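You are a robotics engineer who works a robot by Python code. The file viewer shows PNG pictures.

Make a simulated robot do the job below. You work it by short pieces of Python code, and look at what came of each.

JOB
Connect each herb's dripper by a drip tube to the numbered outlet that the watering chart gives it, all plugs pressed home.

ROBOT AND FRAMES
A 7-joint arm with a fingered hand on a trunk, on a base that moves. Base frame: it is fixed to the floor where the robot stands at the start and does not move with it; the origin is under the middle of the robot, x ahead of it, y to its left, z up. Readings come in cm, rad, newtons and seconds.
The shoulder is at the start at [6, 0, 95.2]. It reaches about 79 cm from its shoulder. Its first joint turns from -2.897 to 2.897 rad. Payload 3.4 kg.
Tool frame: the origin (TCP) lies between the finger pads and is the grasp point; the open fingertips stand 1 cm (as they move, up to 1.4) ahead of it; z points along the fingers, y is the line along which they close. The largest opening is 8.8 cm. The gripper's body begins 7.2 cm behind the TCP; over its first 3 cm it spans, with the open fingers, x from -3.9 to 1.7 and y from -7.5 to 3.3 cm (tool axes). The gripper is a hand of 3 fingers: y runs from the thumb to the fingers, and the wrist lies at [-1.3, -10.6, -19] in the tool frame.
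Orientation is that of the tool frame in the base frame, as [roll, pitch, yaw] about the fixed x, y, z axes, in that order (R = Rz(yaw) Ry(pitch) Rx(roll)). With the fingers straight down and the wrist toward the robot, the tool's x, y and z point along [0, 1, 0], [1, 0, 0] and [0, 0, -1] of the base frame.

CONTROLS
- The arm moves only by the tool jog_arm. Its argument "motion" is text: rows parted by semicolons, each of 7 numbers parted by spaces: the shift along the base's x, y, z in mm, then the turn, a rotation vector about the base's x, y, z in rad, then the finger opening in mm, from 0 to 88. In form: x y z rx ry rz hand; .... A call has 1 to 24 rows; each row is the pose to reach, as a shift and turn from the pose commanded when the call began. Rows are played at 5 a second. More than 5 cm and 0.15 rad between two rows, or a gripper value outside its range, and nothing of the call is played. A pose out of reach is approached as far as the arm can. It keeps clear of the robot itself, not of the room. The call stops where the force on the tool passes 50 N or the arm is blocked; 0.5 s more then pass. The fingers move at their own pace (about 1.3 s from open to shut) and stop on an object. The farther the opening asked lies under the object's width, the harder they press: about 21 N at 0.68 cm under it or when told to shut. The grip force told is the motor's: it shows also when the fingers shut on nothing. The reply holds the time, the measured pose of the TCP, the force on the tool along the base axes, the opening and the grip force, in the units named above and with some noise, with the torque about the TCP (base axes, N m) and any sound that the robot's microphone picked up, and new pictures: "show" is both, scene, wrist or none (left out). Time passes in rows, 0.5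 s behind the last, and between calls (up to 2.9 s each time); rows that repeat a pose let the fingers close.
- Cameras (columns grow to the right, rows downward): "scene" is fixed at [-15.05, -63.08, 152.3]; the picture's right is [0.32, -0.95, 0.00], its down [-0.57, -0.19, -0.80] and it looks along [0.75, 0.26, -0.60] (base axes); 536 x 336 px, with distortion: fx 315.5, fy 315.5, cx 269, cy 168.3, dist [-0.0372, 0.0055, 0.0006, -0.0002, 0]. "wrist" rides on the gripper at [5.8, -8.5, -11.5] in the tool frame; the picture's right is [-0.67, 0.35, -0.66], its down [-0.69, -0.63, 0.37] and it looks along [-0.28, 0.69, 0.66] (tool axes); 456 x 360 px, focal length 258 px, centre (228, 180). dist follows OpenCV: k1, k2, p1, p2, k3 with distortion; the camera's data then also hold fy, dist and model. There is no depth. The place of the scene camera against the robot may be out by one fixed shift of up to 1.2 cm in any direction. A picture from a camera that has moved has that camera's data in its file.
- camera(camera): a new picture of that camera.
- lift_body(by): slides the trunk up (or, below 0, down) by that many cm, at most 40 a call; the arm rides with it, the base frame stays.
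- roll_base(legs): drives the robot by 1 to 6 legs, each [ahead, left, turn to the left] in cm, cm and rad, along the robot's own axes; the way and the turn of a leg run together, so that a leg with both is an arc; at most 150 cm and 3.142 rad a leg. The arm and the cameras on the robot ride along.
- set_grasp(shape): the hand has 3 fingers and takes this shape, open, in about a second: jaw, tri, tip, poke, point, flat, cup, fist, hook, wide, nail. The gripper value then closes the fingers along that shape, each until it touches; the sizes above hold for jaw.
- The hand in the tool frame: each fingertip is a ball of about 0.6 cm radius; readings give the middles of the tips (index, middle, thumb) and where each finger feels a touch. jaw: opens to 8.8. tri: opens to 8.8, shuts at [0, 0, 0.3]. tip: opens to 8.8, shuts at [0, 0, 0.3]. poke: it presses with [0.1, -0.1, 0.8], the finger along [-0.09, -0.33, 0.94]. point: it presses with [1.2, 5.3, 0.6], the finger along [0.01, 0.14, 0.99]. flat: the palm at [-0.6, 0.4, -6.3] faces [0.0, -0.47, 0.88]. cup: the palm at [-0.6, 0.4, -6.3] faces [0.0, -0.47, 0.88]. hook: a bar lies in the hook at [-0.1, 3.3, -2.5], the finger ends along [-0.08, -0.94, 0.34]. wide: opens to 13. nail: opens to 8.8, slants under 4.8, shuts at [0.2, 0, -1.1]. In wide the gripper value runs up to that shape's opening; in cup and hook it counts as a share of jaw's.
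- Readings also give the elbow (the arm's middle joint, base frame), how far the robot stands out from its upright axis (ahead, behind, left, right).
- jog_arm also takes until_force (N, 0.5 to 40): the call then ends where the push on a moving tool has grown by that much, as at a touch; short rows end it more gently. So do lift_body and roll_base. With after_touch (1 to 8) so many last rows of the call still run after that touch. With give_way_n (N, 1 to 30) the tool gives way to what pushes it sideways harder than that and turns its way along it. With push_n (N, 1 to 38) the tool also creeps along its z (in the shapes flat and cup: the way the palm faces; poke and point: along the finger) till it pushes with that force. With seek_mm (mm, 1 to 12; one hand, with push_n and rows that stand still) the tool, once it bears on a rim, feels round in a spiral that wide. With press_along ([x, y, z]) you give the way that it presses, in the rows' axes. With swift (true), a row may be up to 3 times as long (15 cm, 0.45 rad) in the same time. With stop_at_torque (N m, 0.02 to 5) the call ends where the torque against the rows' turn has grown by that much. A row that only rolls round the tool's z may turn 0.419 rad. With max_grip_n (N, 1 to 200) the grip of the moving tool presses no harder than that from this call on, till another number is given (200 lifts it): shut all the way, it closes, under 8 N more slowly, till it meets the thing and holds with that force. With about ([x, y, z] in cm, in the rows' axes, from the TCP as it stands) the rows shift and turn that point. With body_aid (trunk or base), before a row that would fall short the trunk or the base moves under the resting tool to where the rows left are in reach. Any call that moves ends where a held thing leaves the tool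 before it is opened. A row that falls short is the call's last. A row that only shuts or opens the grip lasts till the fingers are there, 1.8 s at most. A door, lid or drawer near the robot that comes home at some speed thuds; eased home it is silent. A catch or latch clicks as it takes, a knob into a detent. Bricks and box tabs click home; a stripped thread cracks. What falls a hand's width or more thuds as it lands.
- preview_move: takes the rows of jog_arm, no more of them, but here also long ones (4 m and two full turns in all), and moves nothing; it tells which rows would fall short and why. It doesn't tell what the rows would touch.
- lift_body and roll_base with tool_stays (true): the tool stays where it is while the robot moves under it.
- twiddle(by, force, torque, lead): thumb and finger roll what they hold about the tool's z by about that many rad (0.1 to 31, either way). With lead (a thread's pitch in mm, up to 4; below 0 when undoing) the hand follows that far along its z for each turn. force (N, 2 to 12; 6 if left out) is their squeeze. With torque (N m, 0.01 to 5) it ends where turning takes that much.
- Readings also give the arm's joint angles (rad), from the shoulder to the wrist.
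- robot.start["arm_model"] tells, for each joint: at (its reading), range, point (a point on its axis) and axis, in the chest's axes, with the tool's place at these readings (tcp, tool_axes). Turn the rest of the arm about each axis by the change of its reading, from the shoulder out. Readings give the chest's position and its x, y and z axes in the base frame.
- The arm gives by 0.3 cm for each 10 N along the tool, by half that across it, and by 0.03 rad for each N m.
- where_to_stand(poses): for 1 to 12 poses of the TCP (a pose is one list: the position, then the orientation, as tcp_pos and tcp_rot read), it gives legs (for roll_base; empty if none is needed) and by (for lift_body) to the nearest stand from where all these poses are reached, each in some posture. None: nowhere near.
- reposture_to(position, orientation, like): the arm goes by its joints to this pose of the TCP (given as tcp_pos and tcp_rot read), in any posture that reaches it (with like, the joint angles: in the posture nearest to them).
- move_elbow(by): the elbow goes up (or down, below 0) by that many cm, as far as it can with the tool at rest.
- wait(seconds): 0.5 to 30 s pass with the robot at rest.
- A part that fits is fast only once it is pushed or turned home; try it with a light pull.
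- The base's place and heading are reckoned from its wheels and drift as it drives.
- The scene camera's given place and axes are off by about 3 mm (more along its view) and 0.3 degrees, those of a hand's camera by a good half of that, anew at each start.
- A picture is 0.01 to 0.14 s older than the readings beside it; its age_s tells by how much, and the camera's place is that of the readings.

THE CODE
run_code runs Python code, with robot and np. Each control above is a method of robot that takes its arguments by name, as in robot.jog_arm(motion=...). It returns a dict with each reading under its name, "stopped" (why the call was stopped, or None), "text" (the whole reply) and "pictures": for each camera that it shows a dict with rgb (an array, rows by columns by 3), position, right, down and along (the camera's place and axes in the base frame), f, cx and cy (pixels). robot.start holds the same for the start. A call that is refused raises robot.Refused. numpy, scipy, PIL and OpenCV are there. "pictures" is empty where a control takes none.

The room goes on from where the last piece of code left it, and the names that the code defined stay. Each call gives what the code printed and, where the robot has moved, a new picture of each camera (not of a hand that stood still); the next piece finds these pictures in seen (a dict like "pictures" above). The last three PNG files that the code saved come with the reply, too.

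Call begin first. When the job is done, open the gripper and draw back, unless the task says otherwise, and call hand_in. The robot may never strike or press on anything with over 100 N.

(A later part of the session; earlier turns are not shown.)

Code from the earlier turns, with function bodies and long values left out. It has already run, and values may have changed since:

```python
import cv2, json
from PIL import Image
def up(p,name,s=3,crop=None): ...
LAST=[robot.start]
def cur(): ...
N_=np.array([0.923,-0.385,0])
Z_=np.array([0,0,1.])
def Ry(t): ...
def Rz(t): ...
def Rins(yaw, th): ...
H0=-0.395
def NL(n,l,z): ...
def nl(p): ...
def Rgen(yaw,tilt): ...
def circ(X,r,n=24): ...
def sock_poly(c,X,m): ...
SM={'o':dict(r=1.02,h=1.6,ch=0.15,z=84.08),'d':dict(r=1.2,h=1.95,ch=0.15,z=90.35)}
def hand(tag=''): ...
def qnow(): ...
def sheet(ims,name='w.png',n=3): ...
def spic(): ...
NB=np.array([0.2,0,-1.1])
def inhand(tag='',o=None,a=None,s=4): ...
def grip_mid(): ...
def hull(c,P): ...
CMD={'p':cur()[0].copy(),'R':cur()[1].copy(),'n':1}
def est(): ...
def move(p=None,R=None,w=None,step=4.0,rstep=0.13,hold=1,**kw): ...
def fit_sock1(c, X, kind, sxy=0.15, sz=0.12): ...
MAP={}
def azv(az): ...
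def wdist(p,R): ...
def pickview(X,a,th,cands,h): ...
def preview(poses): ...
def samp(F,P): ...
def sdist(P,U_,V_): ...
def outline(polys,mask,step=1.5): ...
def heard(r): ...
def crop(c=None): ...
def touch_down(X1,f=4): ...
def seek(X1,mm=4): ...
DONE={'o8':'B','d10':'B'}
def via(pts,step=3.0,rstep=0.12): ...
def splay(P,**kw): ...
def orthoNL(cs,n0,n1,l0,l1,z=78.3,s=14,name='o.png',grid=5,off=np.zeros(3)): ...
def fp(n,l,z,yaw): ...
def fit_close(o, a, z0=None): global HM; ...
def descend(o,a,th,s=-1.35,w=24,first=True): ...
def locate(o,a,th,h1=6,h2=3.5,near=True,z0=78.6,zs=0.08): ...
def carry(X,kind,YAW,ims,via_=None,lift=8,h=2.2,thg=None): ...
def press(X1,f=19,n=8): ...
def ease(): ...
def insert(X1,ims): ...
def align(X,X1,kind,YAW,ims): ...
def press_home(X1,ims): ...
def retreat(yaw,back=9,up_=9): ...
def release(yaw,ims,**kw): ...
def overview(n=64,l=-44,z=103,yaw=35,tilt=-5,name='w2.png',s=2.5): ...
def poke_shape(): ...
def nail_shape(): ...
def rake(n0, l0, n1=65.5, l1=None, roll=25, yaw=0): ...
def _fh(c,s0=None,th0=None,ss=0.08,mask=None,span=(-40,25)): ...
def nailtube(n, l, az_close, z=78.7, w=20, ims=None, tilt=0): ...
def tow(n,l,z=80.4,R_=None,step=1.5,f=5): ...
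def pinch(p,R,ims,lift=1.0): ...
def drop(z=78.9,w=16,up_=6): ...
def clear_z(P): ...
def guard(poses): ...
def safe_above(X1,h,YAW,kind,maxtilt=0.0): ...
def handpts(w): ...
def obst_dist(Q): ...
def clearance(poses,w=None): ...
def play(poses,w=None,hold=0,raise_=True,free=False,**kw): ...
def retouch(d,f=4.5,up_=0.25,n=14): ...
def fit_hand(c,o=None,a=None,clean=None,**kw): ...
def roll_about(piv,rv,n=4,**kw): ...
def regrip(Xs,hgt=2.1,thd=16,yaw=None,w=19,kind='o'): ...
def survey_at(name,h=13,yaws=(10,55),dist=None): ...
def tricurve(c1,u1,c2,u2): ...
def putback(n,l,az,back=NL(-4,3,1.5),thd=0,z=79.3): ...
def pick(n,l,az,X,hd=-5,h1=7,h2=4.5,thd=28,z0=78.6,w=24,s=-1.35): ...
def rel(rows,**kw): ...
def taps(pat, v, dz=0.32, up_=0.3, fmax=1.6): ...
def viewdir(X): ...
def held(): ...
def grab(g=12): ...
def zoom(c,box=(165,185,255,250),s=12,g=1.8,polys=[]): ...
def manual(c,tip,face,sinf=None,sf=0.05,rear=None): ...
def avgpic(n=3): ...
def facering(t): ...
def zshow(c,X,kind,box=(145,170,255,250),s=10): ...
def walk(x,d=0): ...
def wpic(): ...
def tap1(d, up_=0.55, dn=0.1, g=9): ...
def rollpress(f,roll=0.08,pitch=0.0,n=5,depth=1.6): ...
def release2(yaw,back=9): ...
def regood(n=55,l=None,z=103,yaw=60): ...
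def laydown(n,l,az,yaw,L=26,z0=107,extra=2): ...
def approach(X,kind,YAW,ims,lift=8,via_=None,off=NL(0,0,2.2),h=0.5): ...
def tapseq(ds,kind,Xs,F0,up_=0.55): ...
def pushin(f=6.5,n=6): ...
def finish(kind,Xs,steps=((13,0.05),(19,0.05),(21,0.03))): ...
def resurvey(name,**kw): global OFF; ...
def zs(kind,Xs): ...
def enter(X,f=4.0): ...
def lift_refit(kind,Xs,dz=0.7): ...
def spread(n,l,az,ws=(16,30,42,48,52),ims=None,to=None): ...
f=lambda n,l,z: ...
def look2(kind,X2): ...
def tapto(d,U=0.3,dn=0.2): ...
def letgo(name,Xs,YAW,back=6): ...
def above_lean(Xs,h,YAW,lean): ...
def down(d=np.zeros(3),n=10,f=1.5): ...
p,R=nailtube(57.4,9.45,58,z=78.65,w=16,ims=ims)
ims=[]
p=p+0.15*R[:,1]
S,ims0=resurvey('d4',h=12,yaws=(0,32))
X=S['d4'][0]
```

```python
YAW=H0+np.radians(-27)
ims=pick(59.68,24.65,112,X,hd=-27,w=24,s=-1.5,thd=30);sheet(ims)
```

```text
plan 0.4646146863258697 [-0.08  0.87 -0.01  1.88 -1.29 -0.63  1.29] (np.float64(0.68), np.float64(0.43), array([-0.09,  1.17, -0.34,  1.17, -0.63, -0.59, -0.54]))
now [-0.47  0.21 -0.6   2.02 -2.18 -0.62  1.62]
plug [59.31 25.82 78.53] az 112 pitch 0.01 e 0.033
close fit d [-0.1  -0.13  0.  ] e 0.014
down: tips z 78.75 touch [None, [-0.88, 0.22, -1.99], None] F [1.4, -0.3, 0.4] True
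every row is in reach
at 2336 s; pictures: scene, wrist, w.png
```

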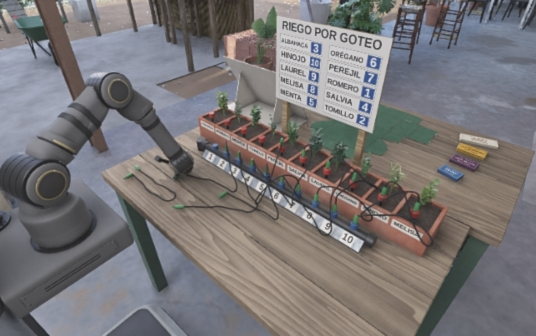

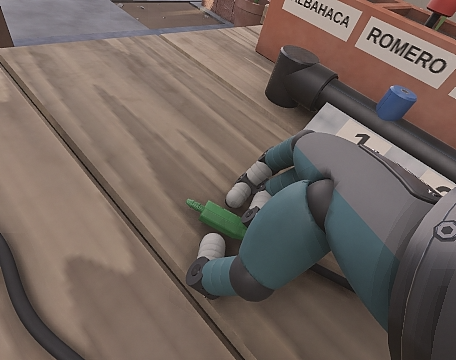

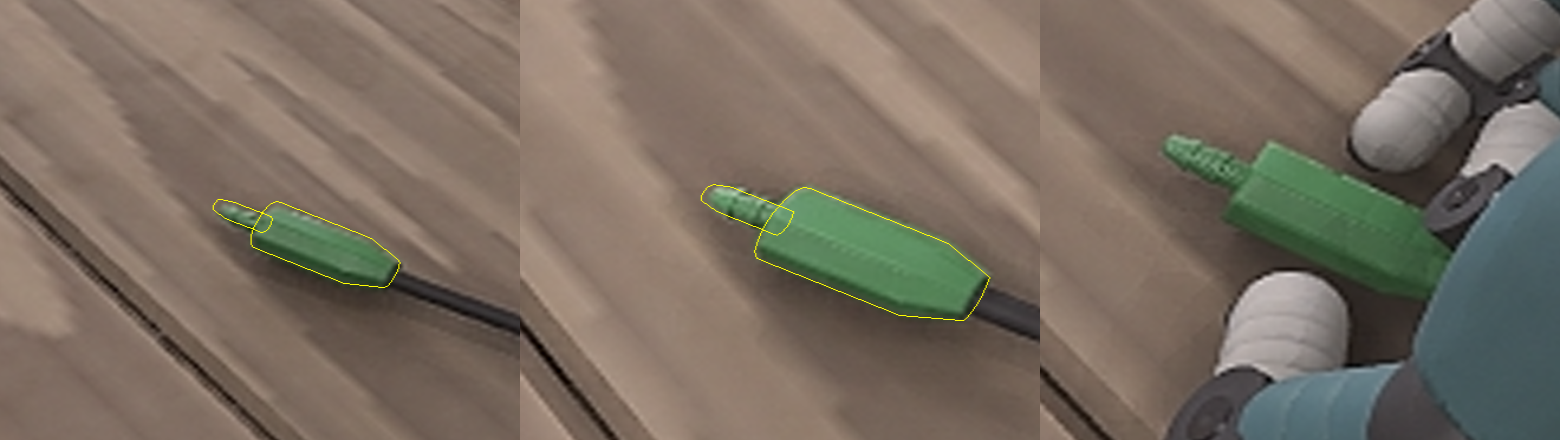

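```python
ims=[grab()];sheet(ims);hand()
```

```text
shut w 0.74 g 5.2 [[0.2, 0.48, -0.96], None, [0.24, -0.83, -1.11]]
lift th 35.9 ay -0.09 e 0.119 off -0.00 s -1.27 w 0.56 g 11.9 tip px [179.38 207.4 ]
 z 78.72 w 0.56 g 11.9 tips [[0.66, 0.71, -0.98], [-0.8, -0.18, -4.96], [0.03, -1.25, -1.19]] touch [[0.54, 0.43, -0.98], None, [0.28, -0.79, -1.05]] mF None
at 2341 s; pictures: scene, wrist, w.png
```

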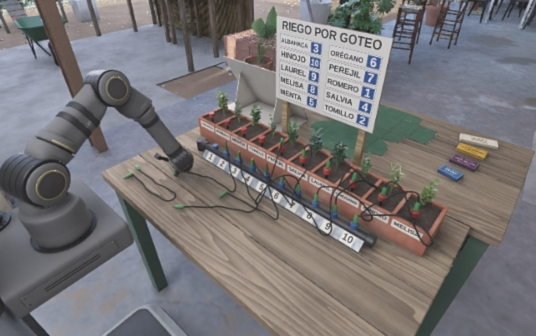

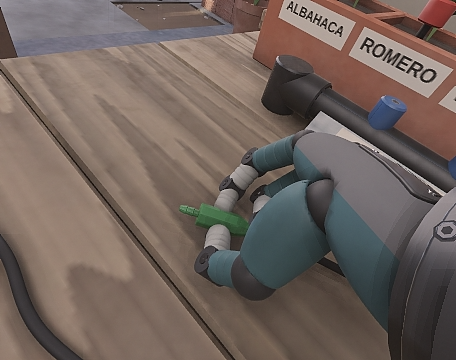

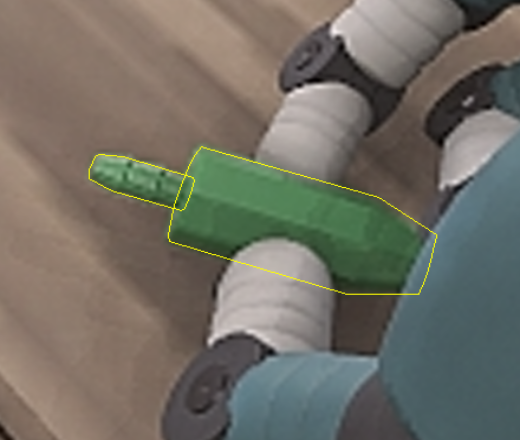

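```python
rel([0*Z_]*4,max_grip_n=5);hand();rel([0*Z_]*3,max_grip_n=8);hand();ims.append(cv2.resize(inhand('x'),(520,440)))
t=LAST[0]['fingertips']
if held() and abs(t[0][0]-t[2][0])<0.5:
    X2=approach(X,'d',YAW,ims,lift=14,via_=-4*N_,off=NL(-0.5,0,2.5))
    v=viewdir(X);u=np.cross(Z_,v);sheet([zshow(avgpic(2),X2,'d')]);print(nl(wpic()['position']))
sheet(ims,'w2.png',n=2)
```

```text
z 78.63 w 0.57 g 5.4 tips [[0.27, 0.74, -0.96], [-0.8, -0.18, -4.96], [0.43, -1.14, -1.21]] touch [[0.26, 0.42, -1.01], None, [0.32, -0.75, -1.14]] mF [0.19, 0.11, 0.0]
 z 78.63 w 0.61 g 8.4 tips [[0.3, 0.7, -0.99], [-0.8, -0.18, -4.96], [0.3, -1.21, -1.21]] touch [[0.37, 0.44, -0.97], None, [0.28, -0.78, -1.14]] mF [0.28, 0.0, -0.25]
x th 29.0 ay 0.05 e 0.147 off 0.05 s -1.29 w 0.61 g 8.4 tip px [182.67 201.28]
 t2348 th 32.4 ay -0.04 e 0.886 s -1.30| dsock [0.04 0.15 0.07] 0.01 | tip-sock [-0.69 -0.39  2.4 ] tilt [ 0.01 -0.11] w 0.59 g 8.3
Traceback (most recent call last):
  File "code348", line 4, in <module>
    X2=approach(X,'d',YAW,ims,lift=14,via_=-4*N_,off=NL(-0.5,0,2.5))
  File "code205", line 6, in approach
    if ST['e']>0.6 or not held(): raise Halt('poor fit')
                                  ^^^^^^^^^^^^^^^^^^^^^^
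Halt: poor fit
at 2348 s; pictures: scene, wrist
```

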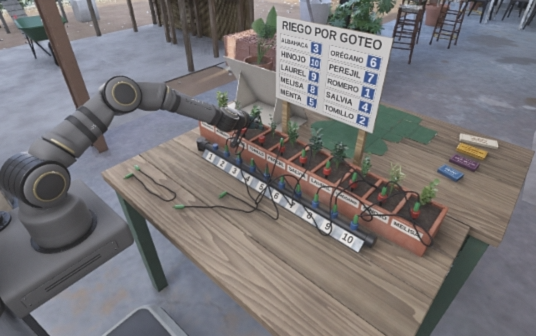

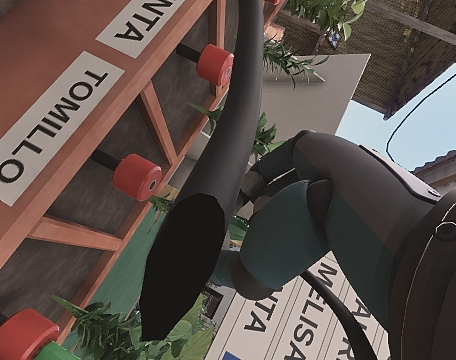

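```python
hand();s=spic();up(s,'s.png',9,(185,95,305,200));print(nl(wpic()['position']),nl(est()[0]))
```

```text
z 94.97 w 0.59 g 8.3 tips [[0.3, 0.7, -0.99], [-0.8, -0.18, -4.96], [0.24, -1.2, -1.18]] touch [[0.35, 0.39, -0.97], None, [0.18, -0.82, -1.14]] mF None
[70.45  3.14 96.09] [86.07  4.85 95.  ]
at 2348 s; pictures: s.png
```

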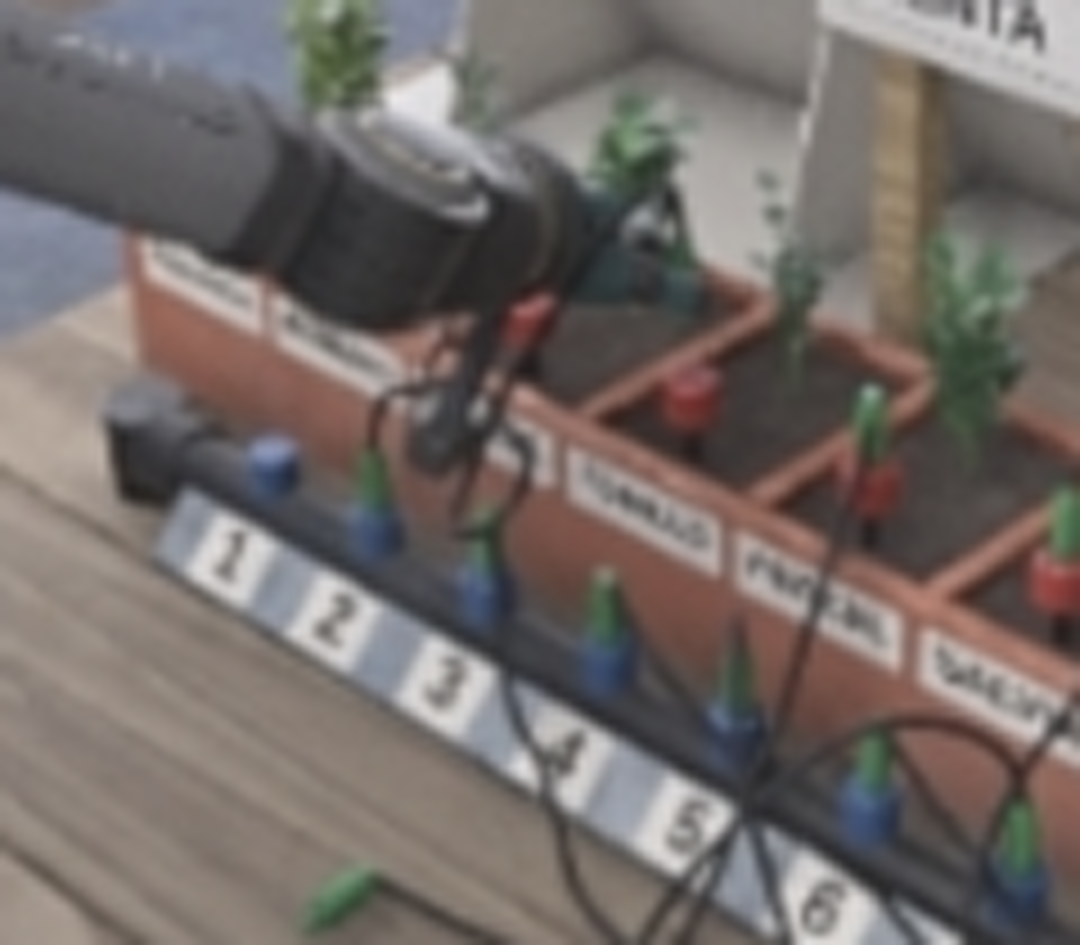

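```python
v=viewdir(X);u=np.cross(Z_,v);above_lean(X,1.4,YAW,0.10);hand();c=wpic();print(nl(c['position']));up(c,'w.png',2.5)
```

```text
z 93.84 w 0.59 g 7.7 tips [[0.3, 0.7, -0.99], [-0.8, -0.18, -4.96], [0.24, -1.2, -1.18]] touch [[0.28, 0.38, -1.06], None, [0.23, -0.73, -1.06]] mF [0.72, 0.26, 0.31]
[71.55  2.67 96.24]
at 2350 s; pictures: scene, wrist, w.png
```

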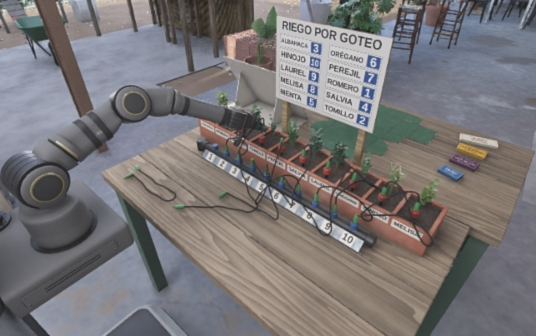

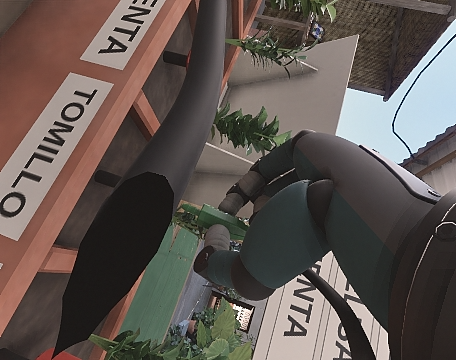

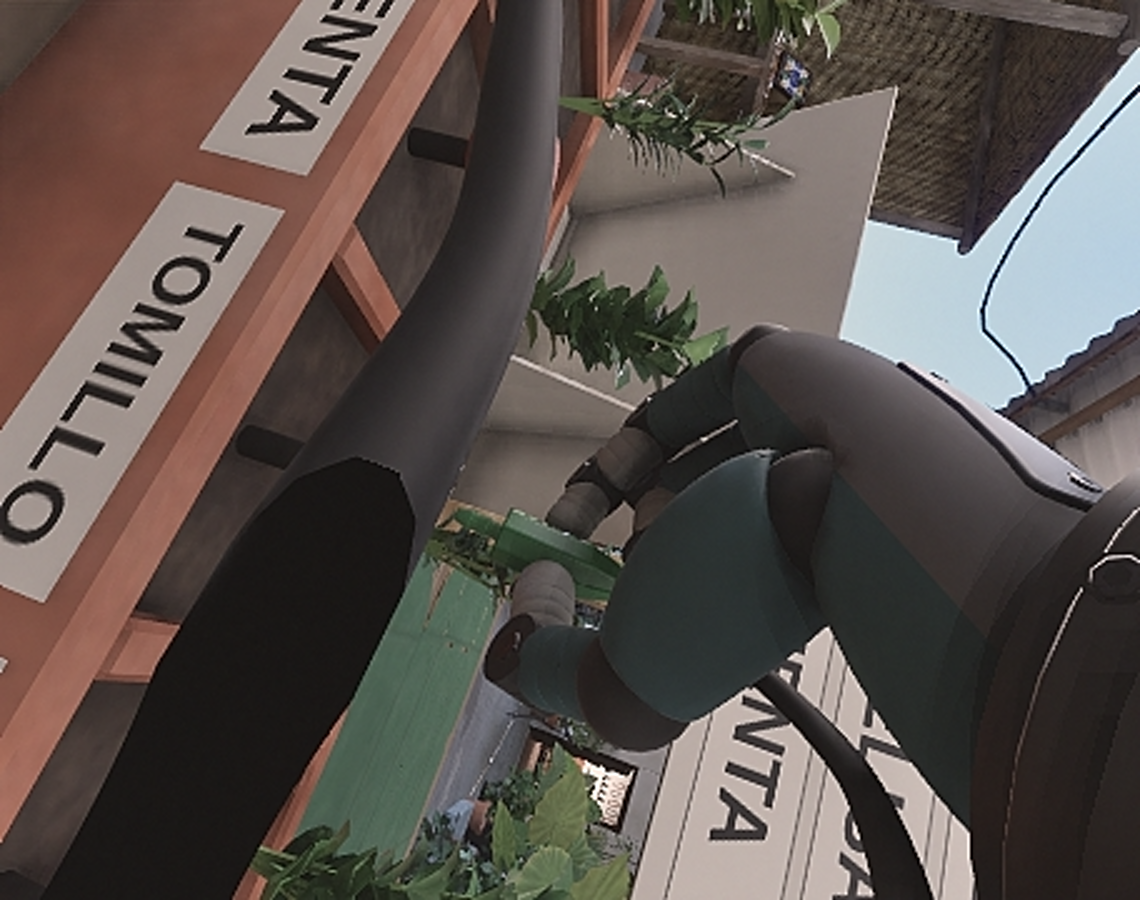

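```python
c=avgpic(2);im0=zoom(c,(165,185,255,245),12,1.6)
p,R=est();piv=p+R@grip_mid()[0]
YAW=H0+np.radians(-41);P=[]
for k in range(1,7):
    Rk=Rz(np.radians(-14)*k/6)@R;P.append((piv-Rk@grip_mid()[0],Rk))
splay(P,hold=3);hand();c=wpic();print(nl(c['position']));up(c,'w.png',2.5);Image.fromarray(im0).save('w2.png')
```

```text
z 93.75 w 0.56 g 7.9 tips [[0.3, 0.7, -0.99], [-0.8, -0.18, -4.96], [0.24, -1.14, -1.16]] touch [[0.33, 0.38, -0.98], None, [0.27, -0.78, -1.19]] mF [-0.02, -0.01, 0.03]
[71.53  6.32 96.21]
at 2355 s; pictures: scene, wrist, w.png, w2.png
```

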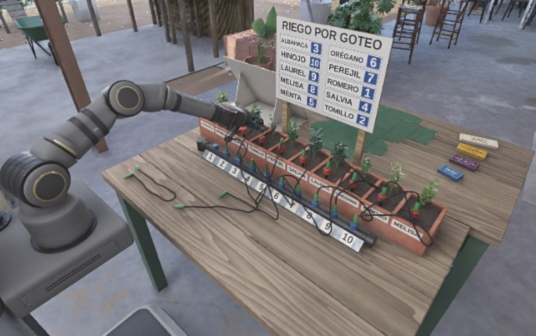

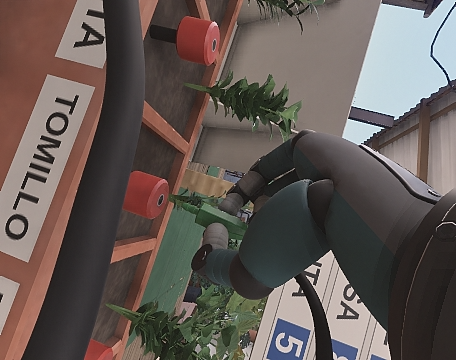

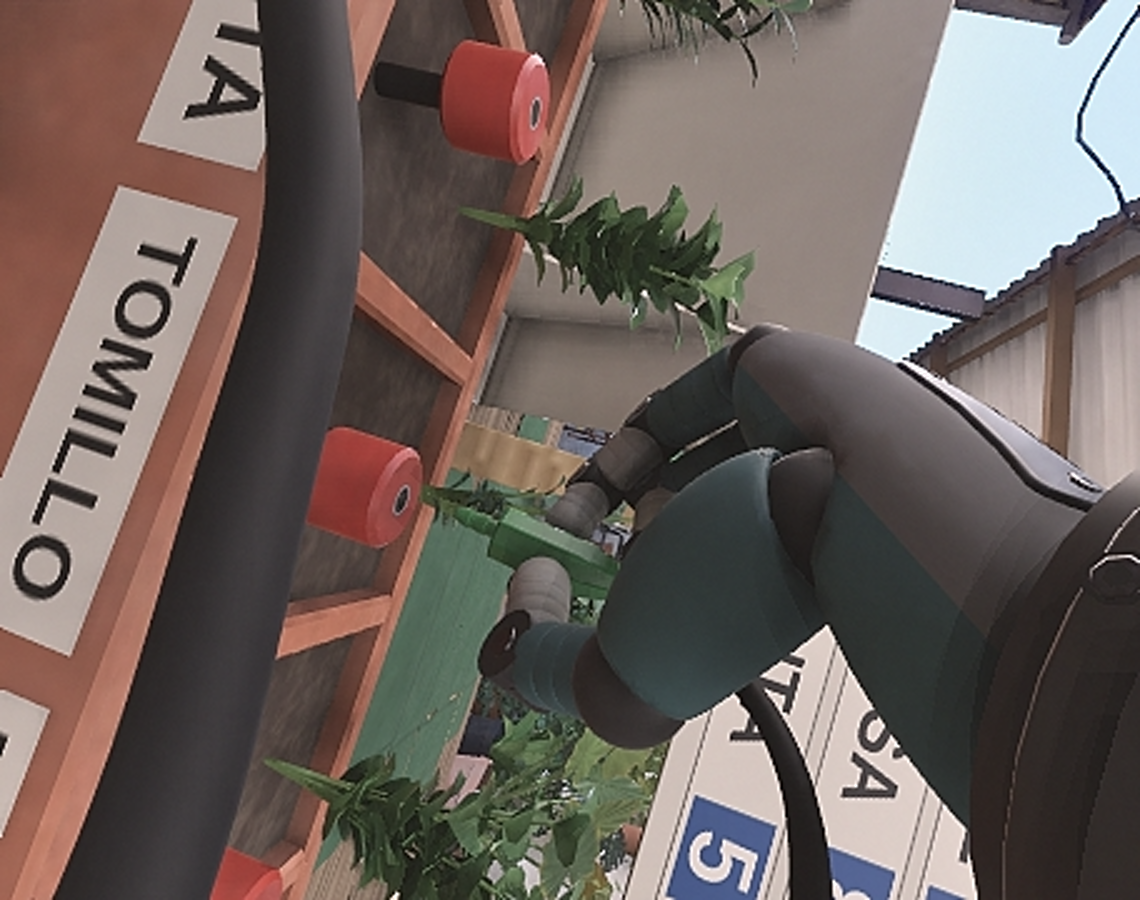

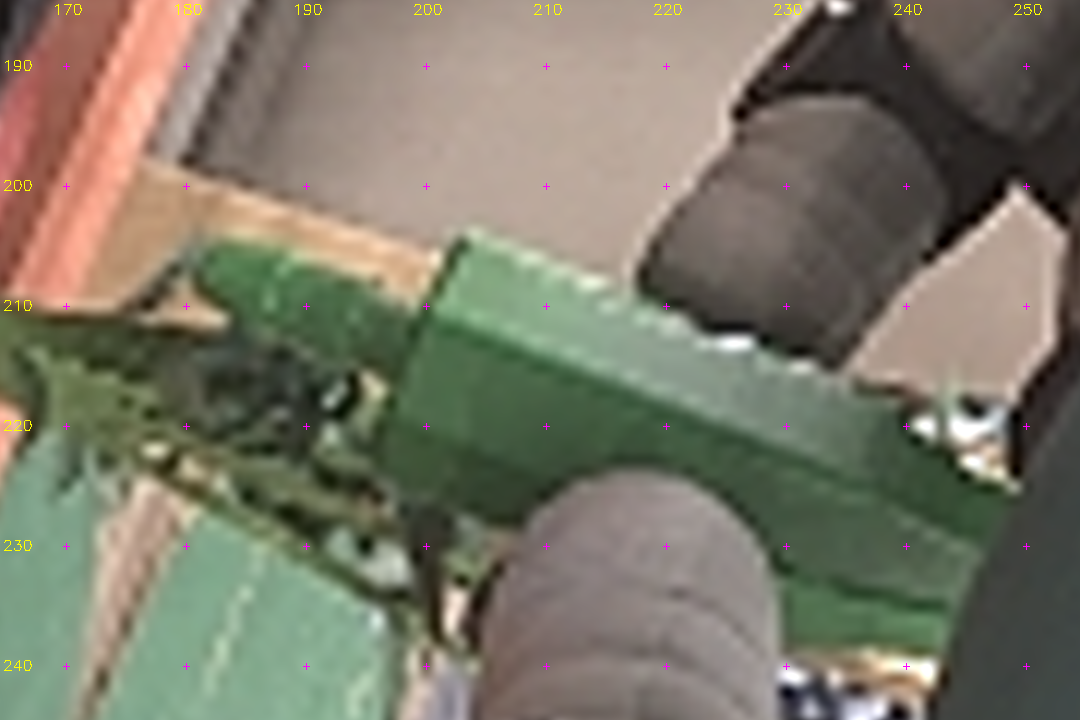

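```python
c=avgpic(3);v=viewdir(X);u=np.cross(Z_,v);Xs,es=fit_sock1(c,X,'d');print(nl(Xs-X),es)
sheet([zoom(c,(145,180,250,245),11,1.6,polys=sock_poly(c,X,SM['d'])+[hull(c,circ(X,0.3))])])
```

```text
[0.16 0.01 0.14] 0.04724398303777562
at 2355 s; pictures: w.png
```

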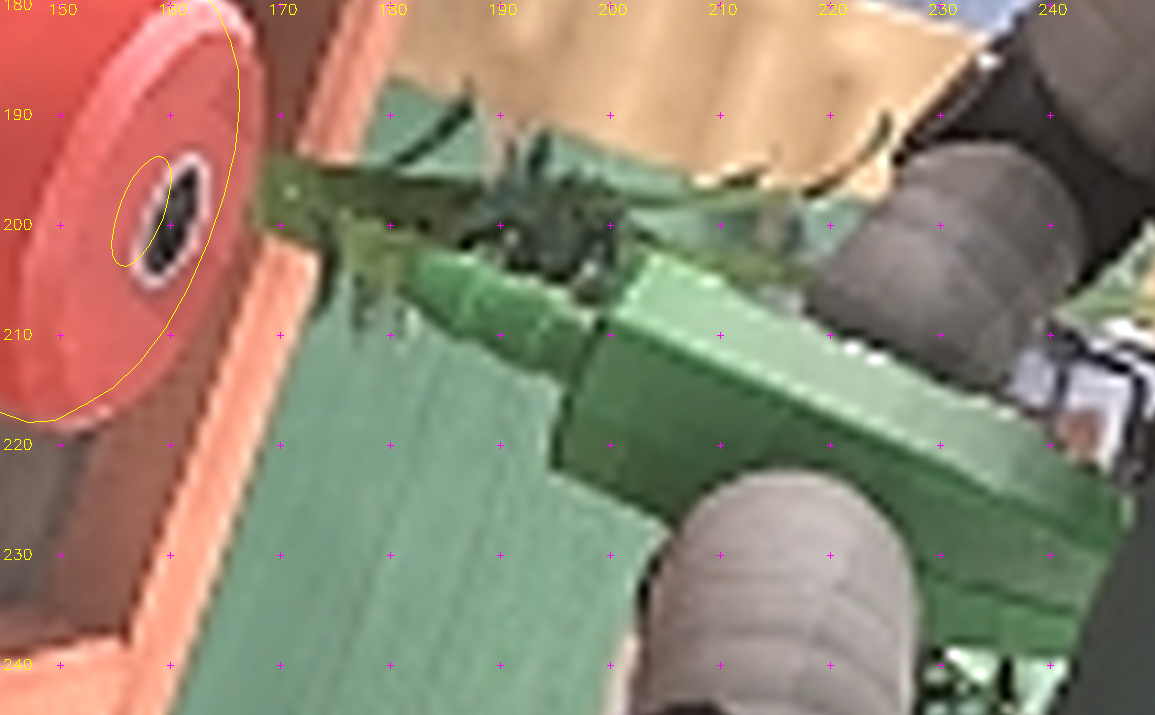

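```python
manual(c,np.array([181.0,204.5]),np.array([199.0,212.3]),-0.1)
X2=X+(Xs-X)*np.array([0.5,0.5,1.0])
above_lean(X2,0.5,YAW,0.06);c=avgpic(2);hand();print(nl(c['position']));sheet([zshow(c,X2,'d',box=(150,175,255,250))])
```

```text
th 31.0 ay -0.03 s 1.32 res [-1.  -0.4  1.   0.4  0.1 -0.1 -0.2  0.1 -0.5] tip-X [0.15 0.11 1.36] tilt [-0.09  0.09]
 z 93.29 w 0.6 g 8.3 tips [[0.3, 0.7, -0.99], [-0.8, -0.18, -4.96], [0.17, -1.21, -1.12]] touch [[0.29, 0.43, -0.97], None, [0.24, -0.7, -1.06]] mF [0.06, -0.14, -0.09]
[71.29  6.37 94.86]
at 2356 s; pictures: scene, wrist, w.png
```

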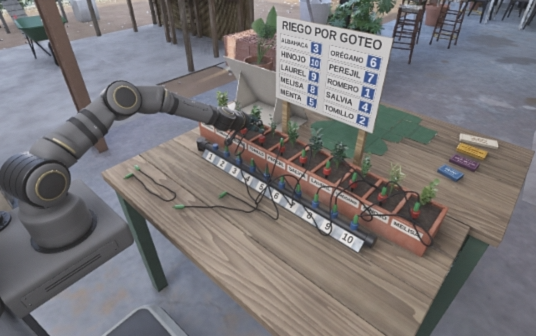

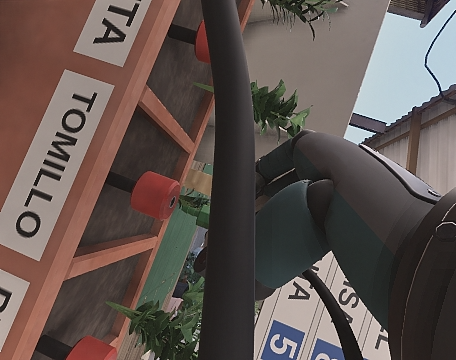

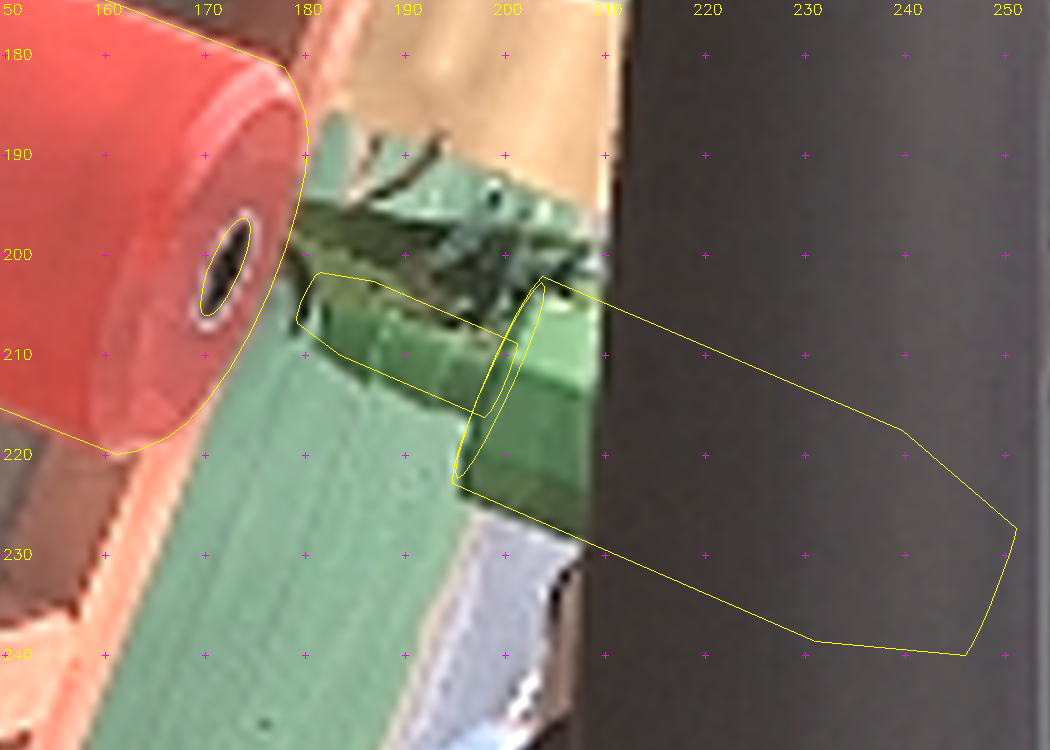

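```python
down(-0.15*v+0.10*u,n=10);c=look2('d',X2)
```

```text
dz -0.83 F(v,u,z) -0.6 -0.7 -0.6
 z 92.34 w 0.53 g 7.5 tips [[0.3, 0.7, -0.99], [-0.8, -0.18, -4.96], [0.19, -1.32, -1.12]] touch [[0.35, 0.31, -1.02], None, [0.17, -0.89, -1.05]] mF [-0.8, -0.32, -0.61]
at 2359 s; pictures: scene, wrist, w.png
```

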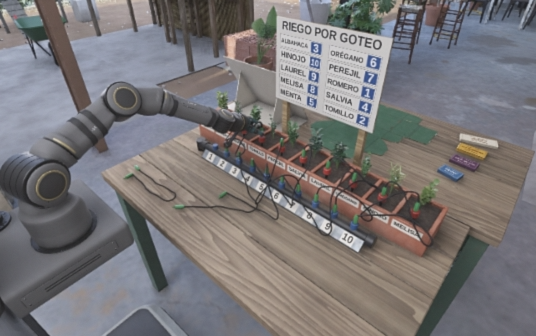

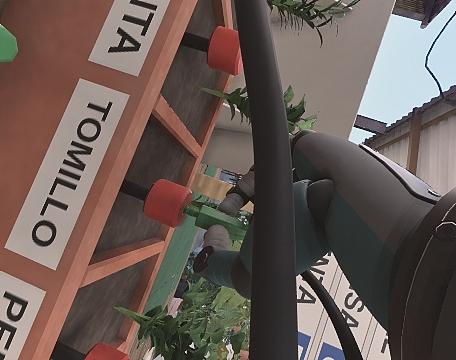

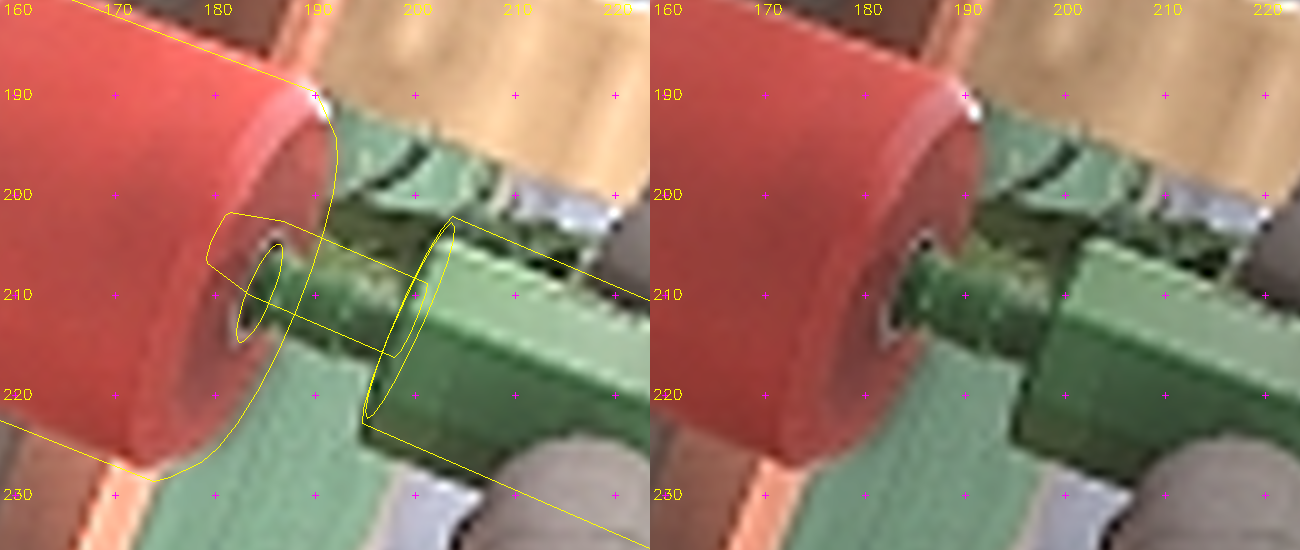

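```python
rel([0*Z_]*2,max_grip_n=13)
ok=rollpress(6,0.03,pitch=-0.05,depth=2.2,n=6);c=look2('d',X2)
```

```text
rollpress dz -0.38 F(h,y,z) 0.2 -1.6 3.4 [] None
 z 92.14 w 0.4 g 21.5 tips [[0.3, 0.74, -1.0], [-0.8, -0.18, -4.96], [0.16, -1.13, -1.2]] touch [[0.3, 0.4, -0.86], None, [0.28, -0.78, -0.85]] mF [-1.35, -0.9, 3.4]
at 2362 s; pictures: scene, wrist, w.png
```

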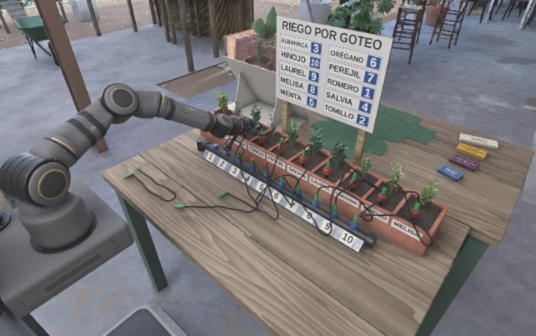

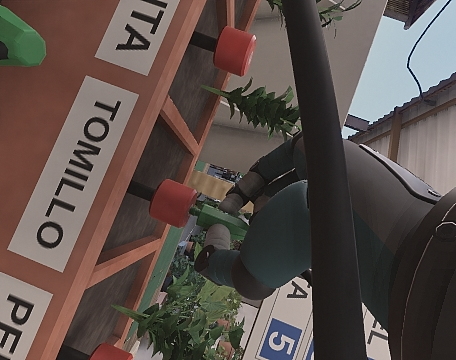

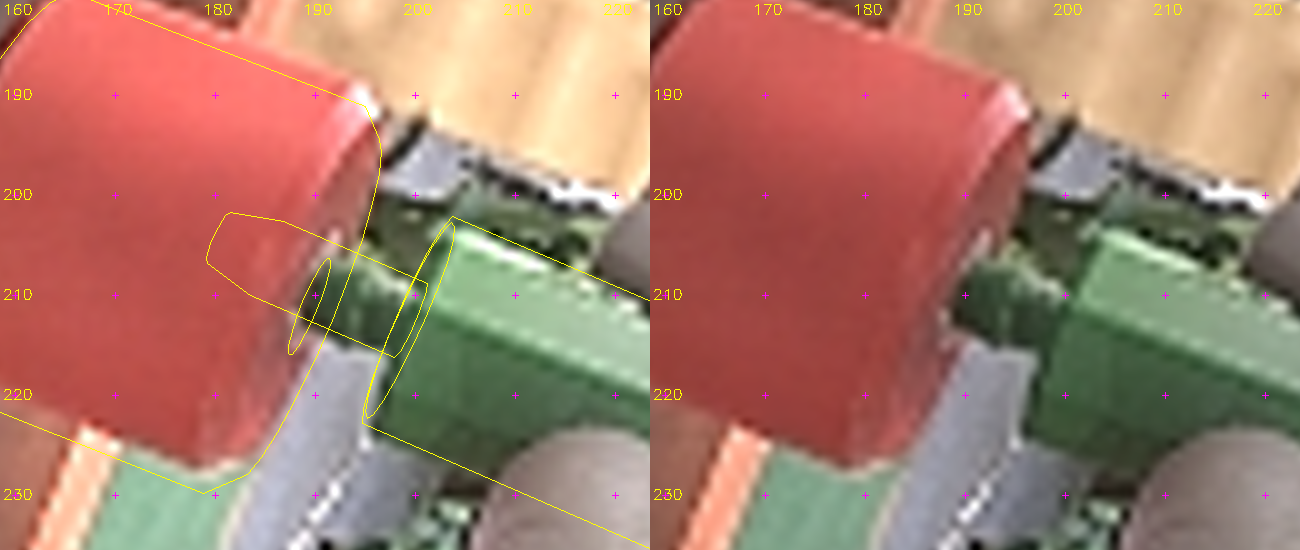

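```python
ease();ok=finish('d',X2,steps=((13,0.02),(19,0.03),(21,0.03)));print(ok);c=look2('d',X2);print(nl(c['position']))
```

```text
rollpress dz -0.58 F(h,y,z) 0.6 -0.3 9.5 [] None
 z 91.54 w 0.43 g 20.8 tips [[0.3, 0.74, -1.0], [-0.8, -0.18, -4.96], [0.18, -1.16, -1.15]] touch [[0.24, 0.43, -0.86], None, [0.35, -0.79, -0.92]] mF [0.06, -0.68, 9.5]
rollpress dz -0.29 F(h,y,z) 1.4 1.1 17.7 ['heard: snap'] None
 z 91.25 w 0.47 g 21.0 tips [[0.3, 0.74, -1.0], [-0.8, -0.18, -4.96], [0.01, -1.1, -1.17]] touch [[0.33, 0.45, -0.9], None, [0.18, -0.84, -0.83]] mF [1.64, -0.78, 17.67]
press: depth 1.48 [-0.12  0.05 -0.01] F [-0.68, -0.48, 16.88] g 21.4  []
True
[70.82  6.46 91.41]
at 2368 s; pictures: scene, wrist, w.png
```

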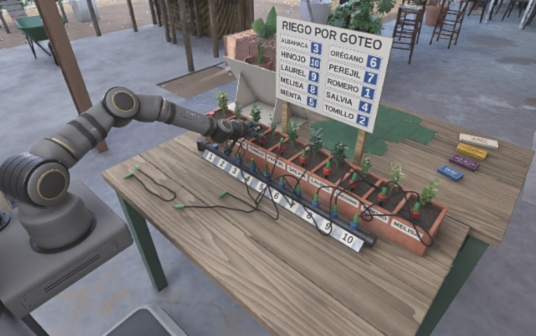

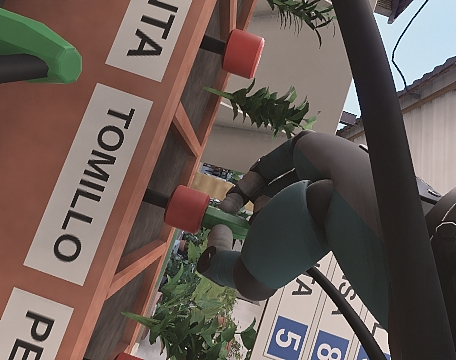

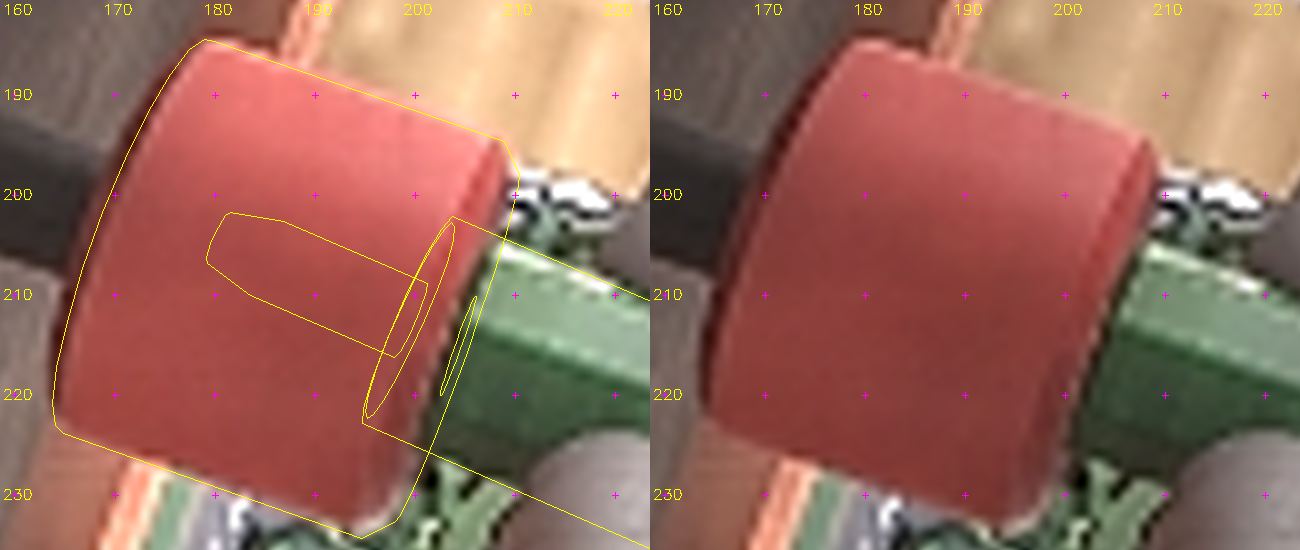

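```python
def open_back(name,Xs,YAW,back=12,up_=2.0):
    rel([0.3*Z_,0.6*Z_,0.6*Z_]);pm,Rm=cur();CMD.update(p=pm.copy(),R=Rm.copy(),n=1)
    h=np.array([np.cos(YAW),np.sin(YAW),0]);p,R=est()
    r=move(p+[0,0,0.35],w=20,hold=3,raise_=False,free=True);print('open',r['width'],r.get('touch'),r.get('mean force'),heard(r));DONE[name]=Xs
    r=play(via([(p-3.0*h+1.0*Z_,R),(p-back*h+up_*Z_,R)],step=1.0),until_force=4,hold=2,raise_=False);print('retreat F',r.get('mean force'),heard(r),r['stopped'])
open_back('d4',X2,YAW);up(wpic(),'w.png',2.5);up(spic(),'s.png',7,(165,95,315,220))
```

```text
open 2.1 [None, [-1.0, 0.3, -2.22], None] [-0.42, 1.04, 0.86] []
retreat F [-0.12, -0.08, 0.03] [] None
at 2376 s; pictures: scene, wrist, w.png, s.png
```

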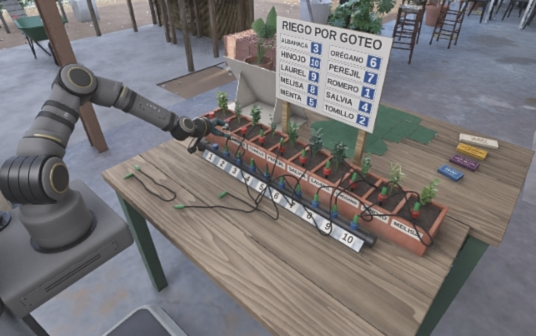

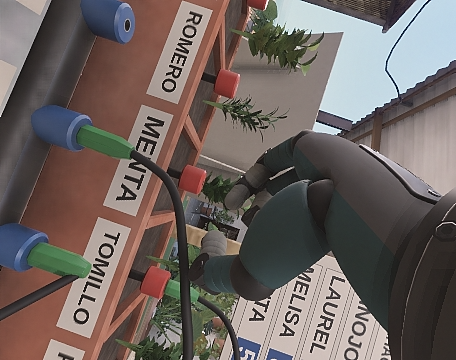

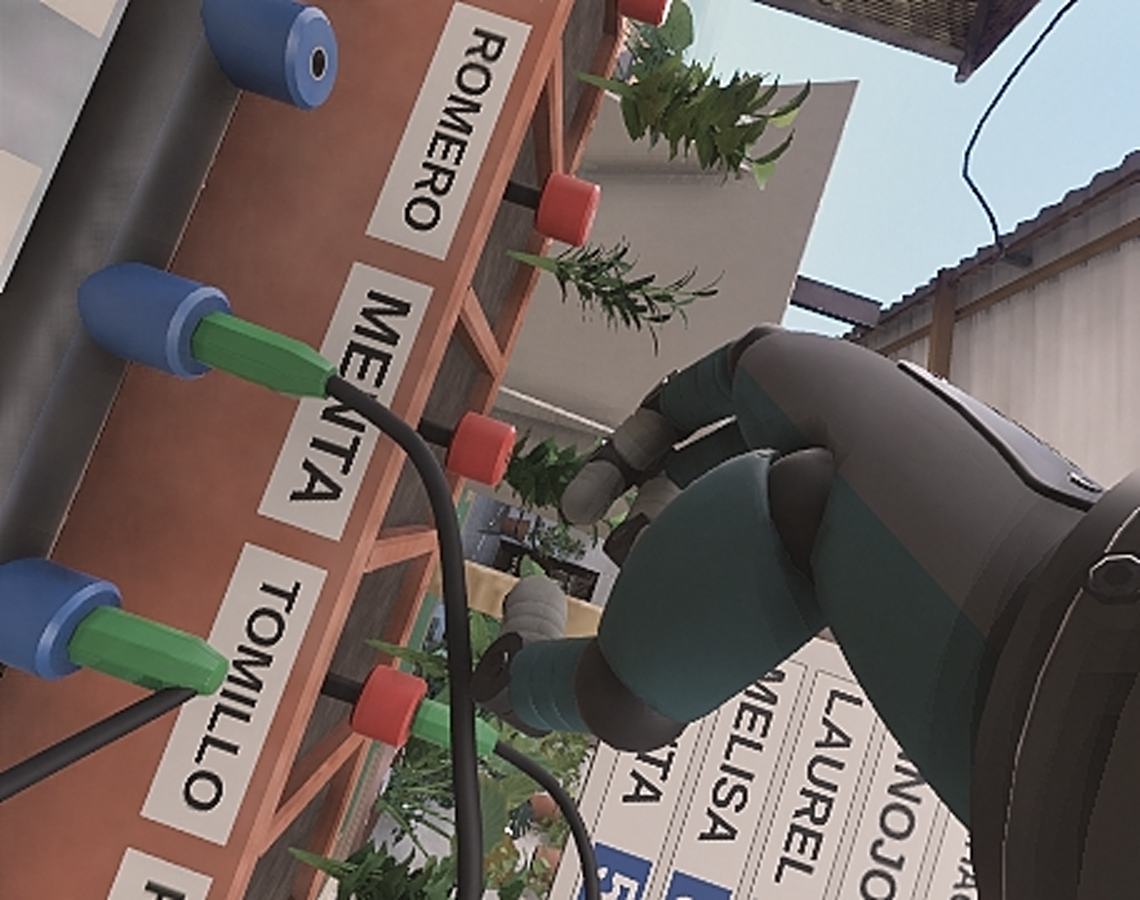

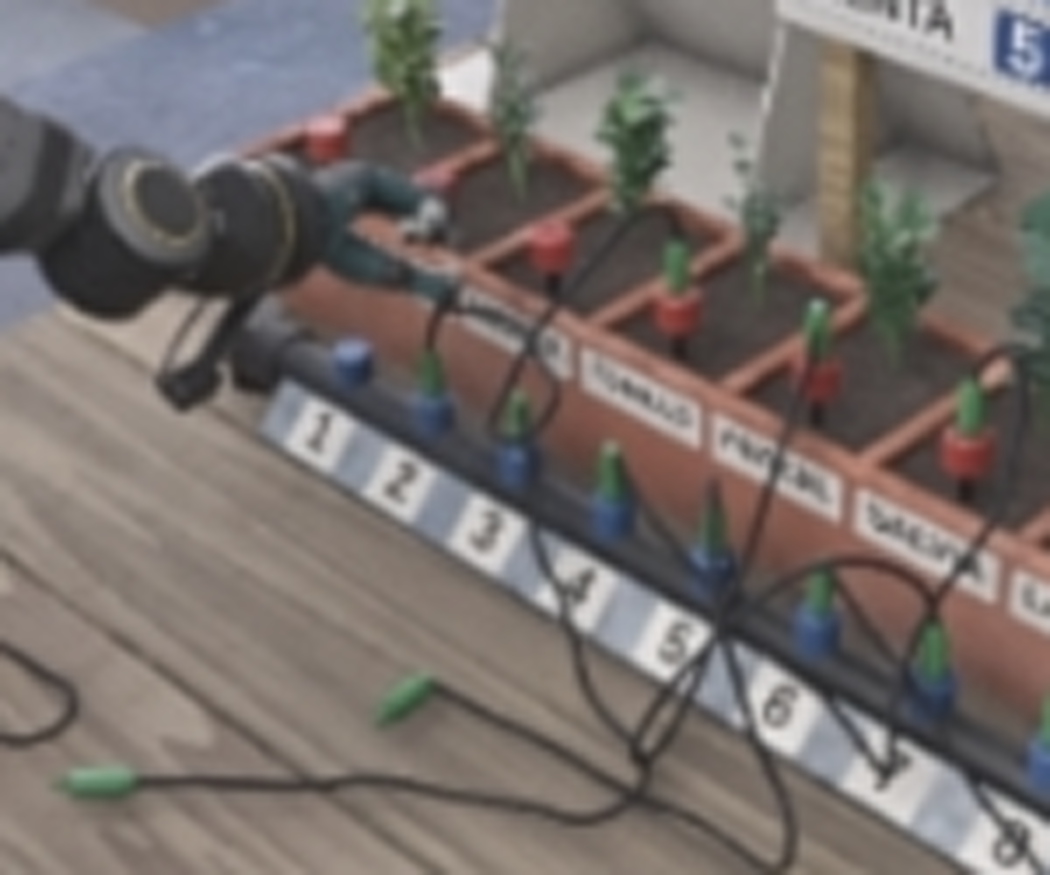

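```python
h=np.array([np.cos(YAW),np.sin(YAW),0]);p,R=est();play(via([(p-6*h+6*Z_,R)],step=1.5),until_force=4)
splay(via([(NL(58,16,103),Rgen(45,0))]))
c1=overview(52,2,103,yaw=50,s=2.5,name='w2.png');orthoNL([c1],42,78,-20,25,z=78.3,s=20,name='o.png');print(qnow());up(spic(),'s.png',4,(110,100,380,260))
```

```text
[45.73 37.43 78.65] az -175 231 len 4.0
[50.55 39.61 78.65] az 84 139 len 4.0
[48.36  9.2  78.65] az 134 360 len 4.1
[62.08  2.6  78.65] az -175 195 len 4.3
[ 1.92  0.48  1.63  2.15  0.15  0.72 -1.35]
at 2385 s; pictures: scene, wrist, w2.png, o.png, s.png
```

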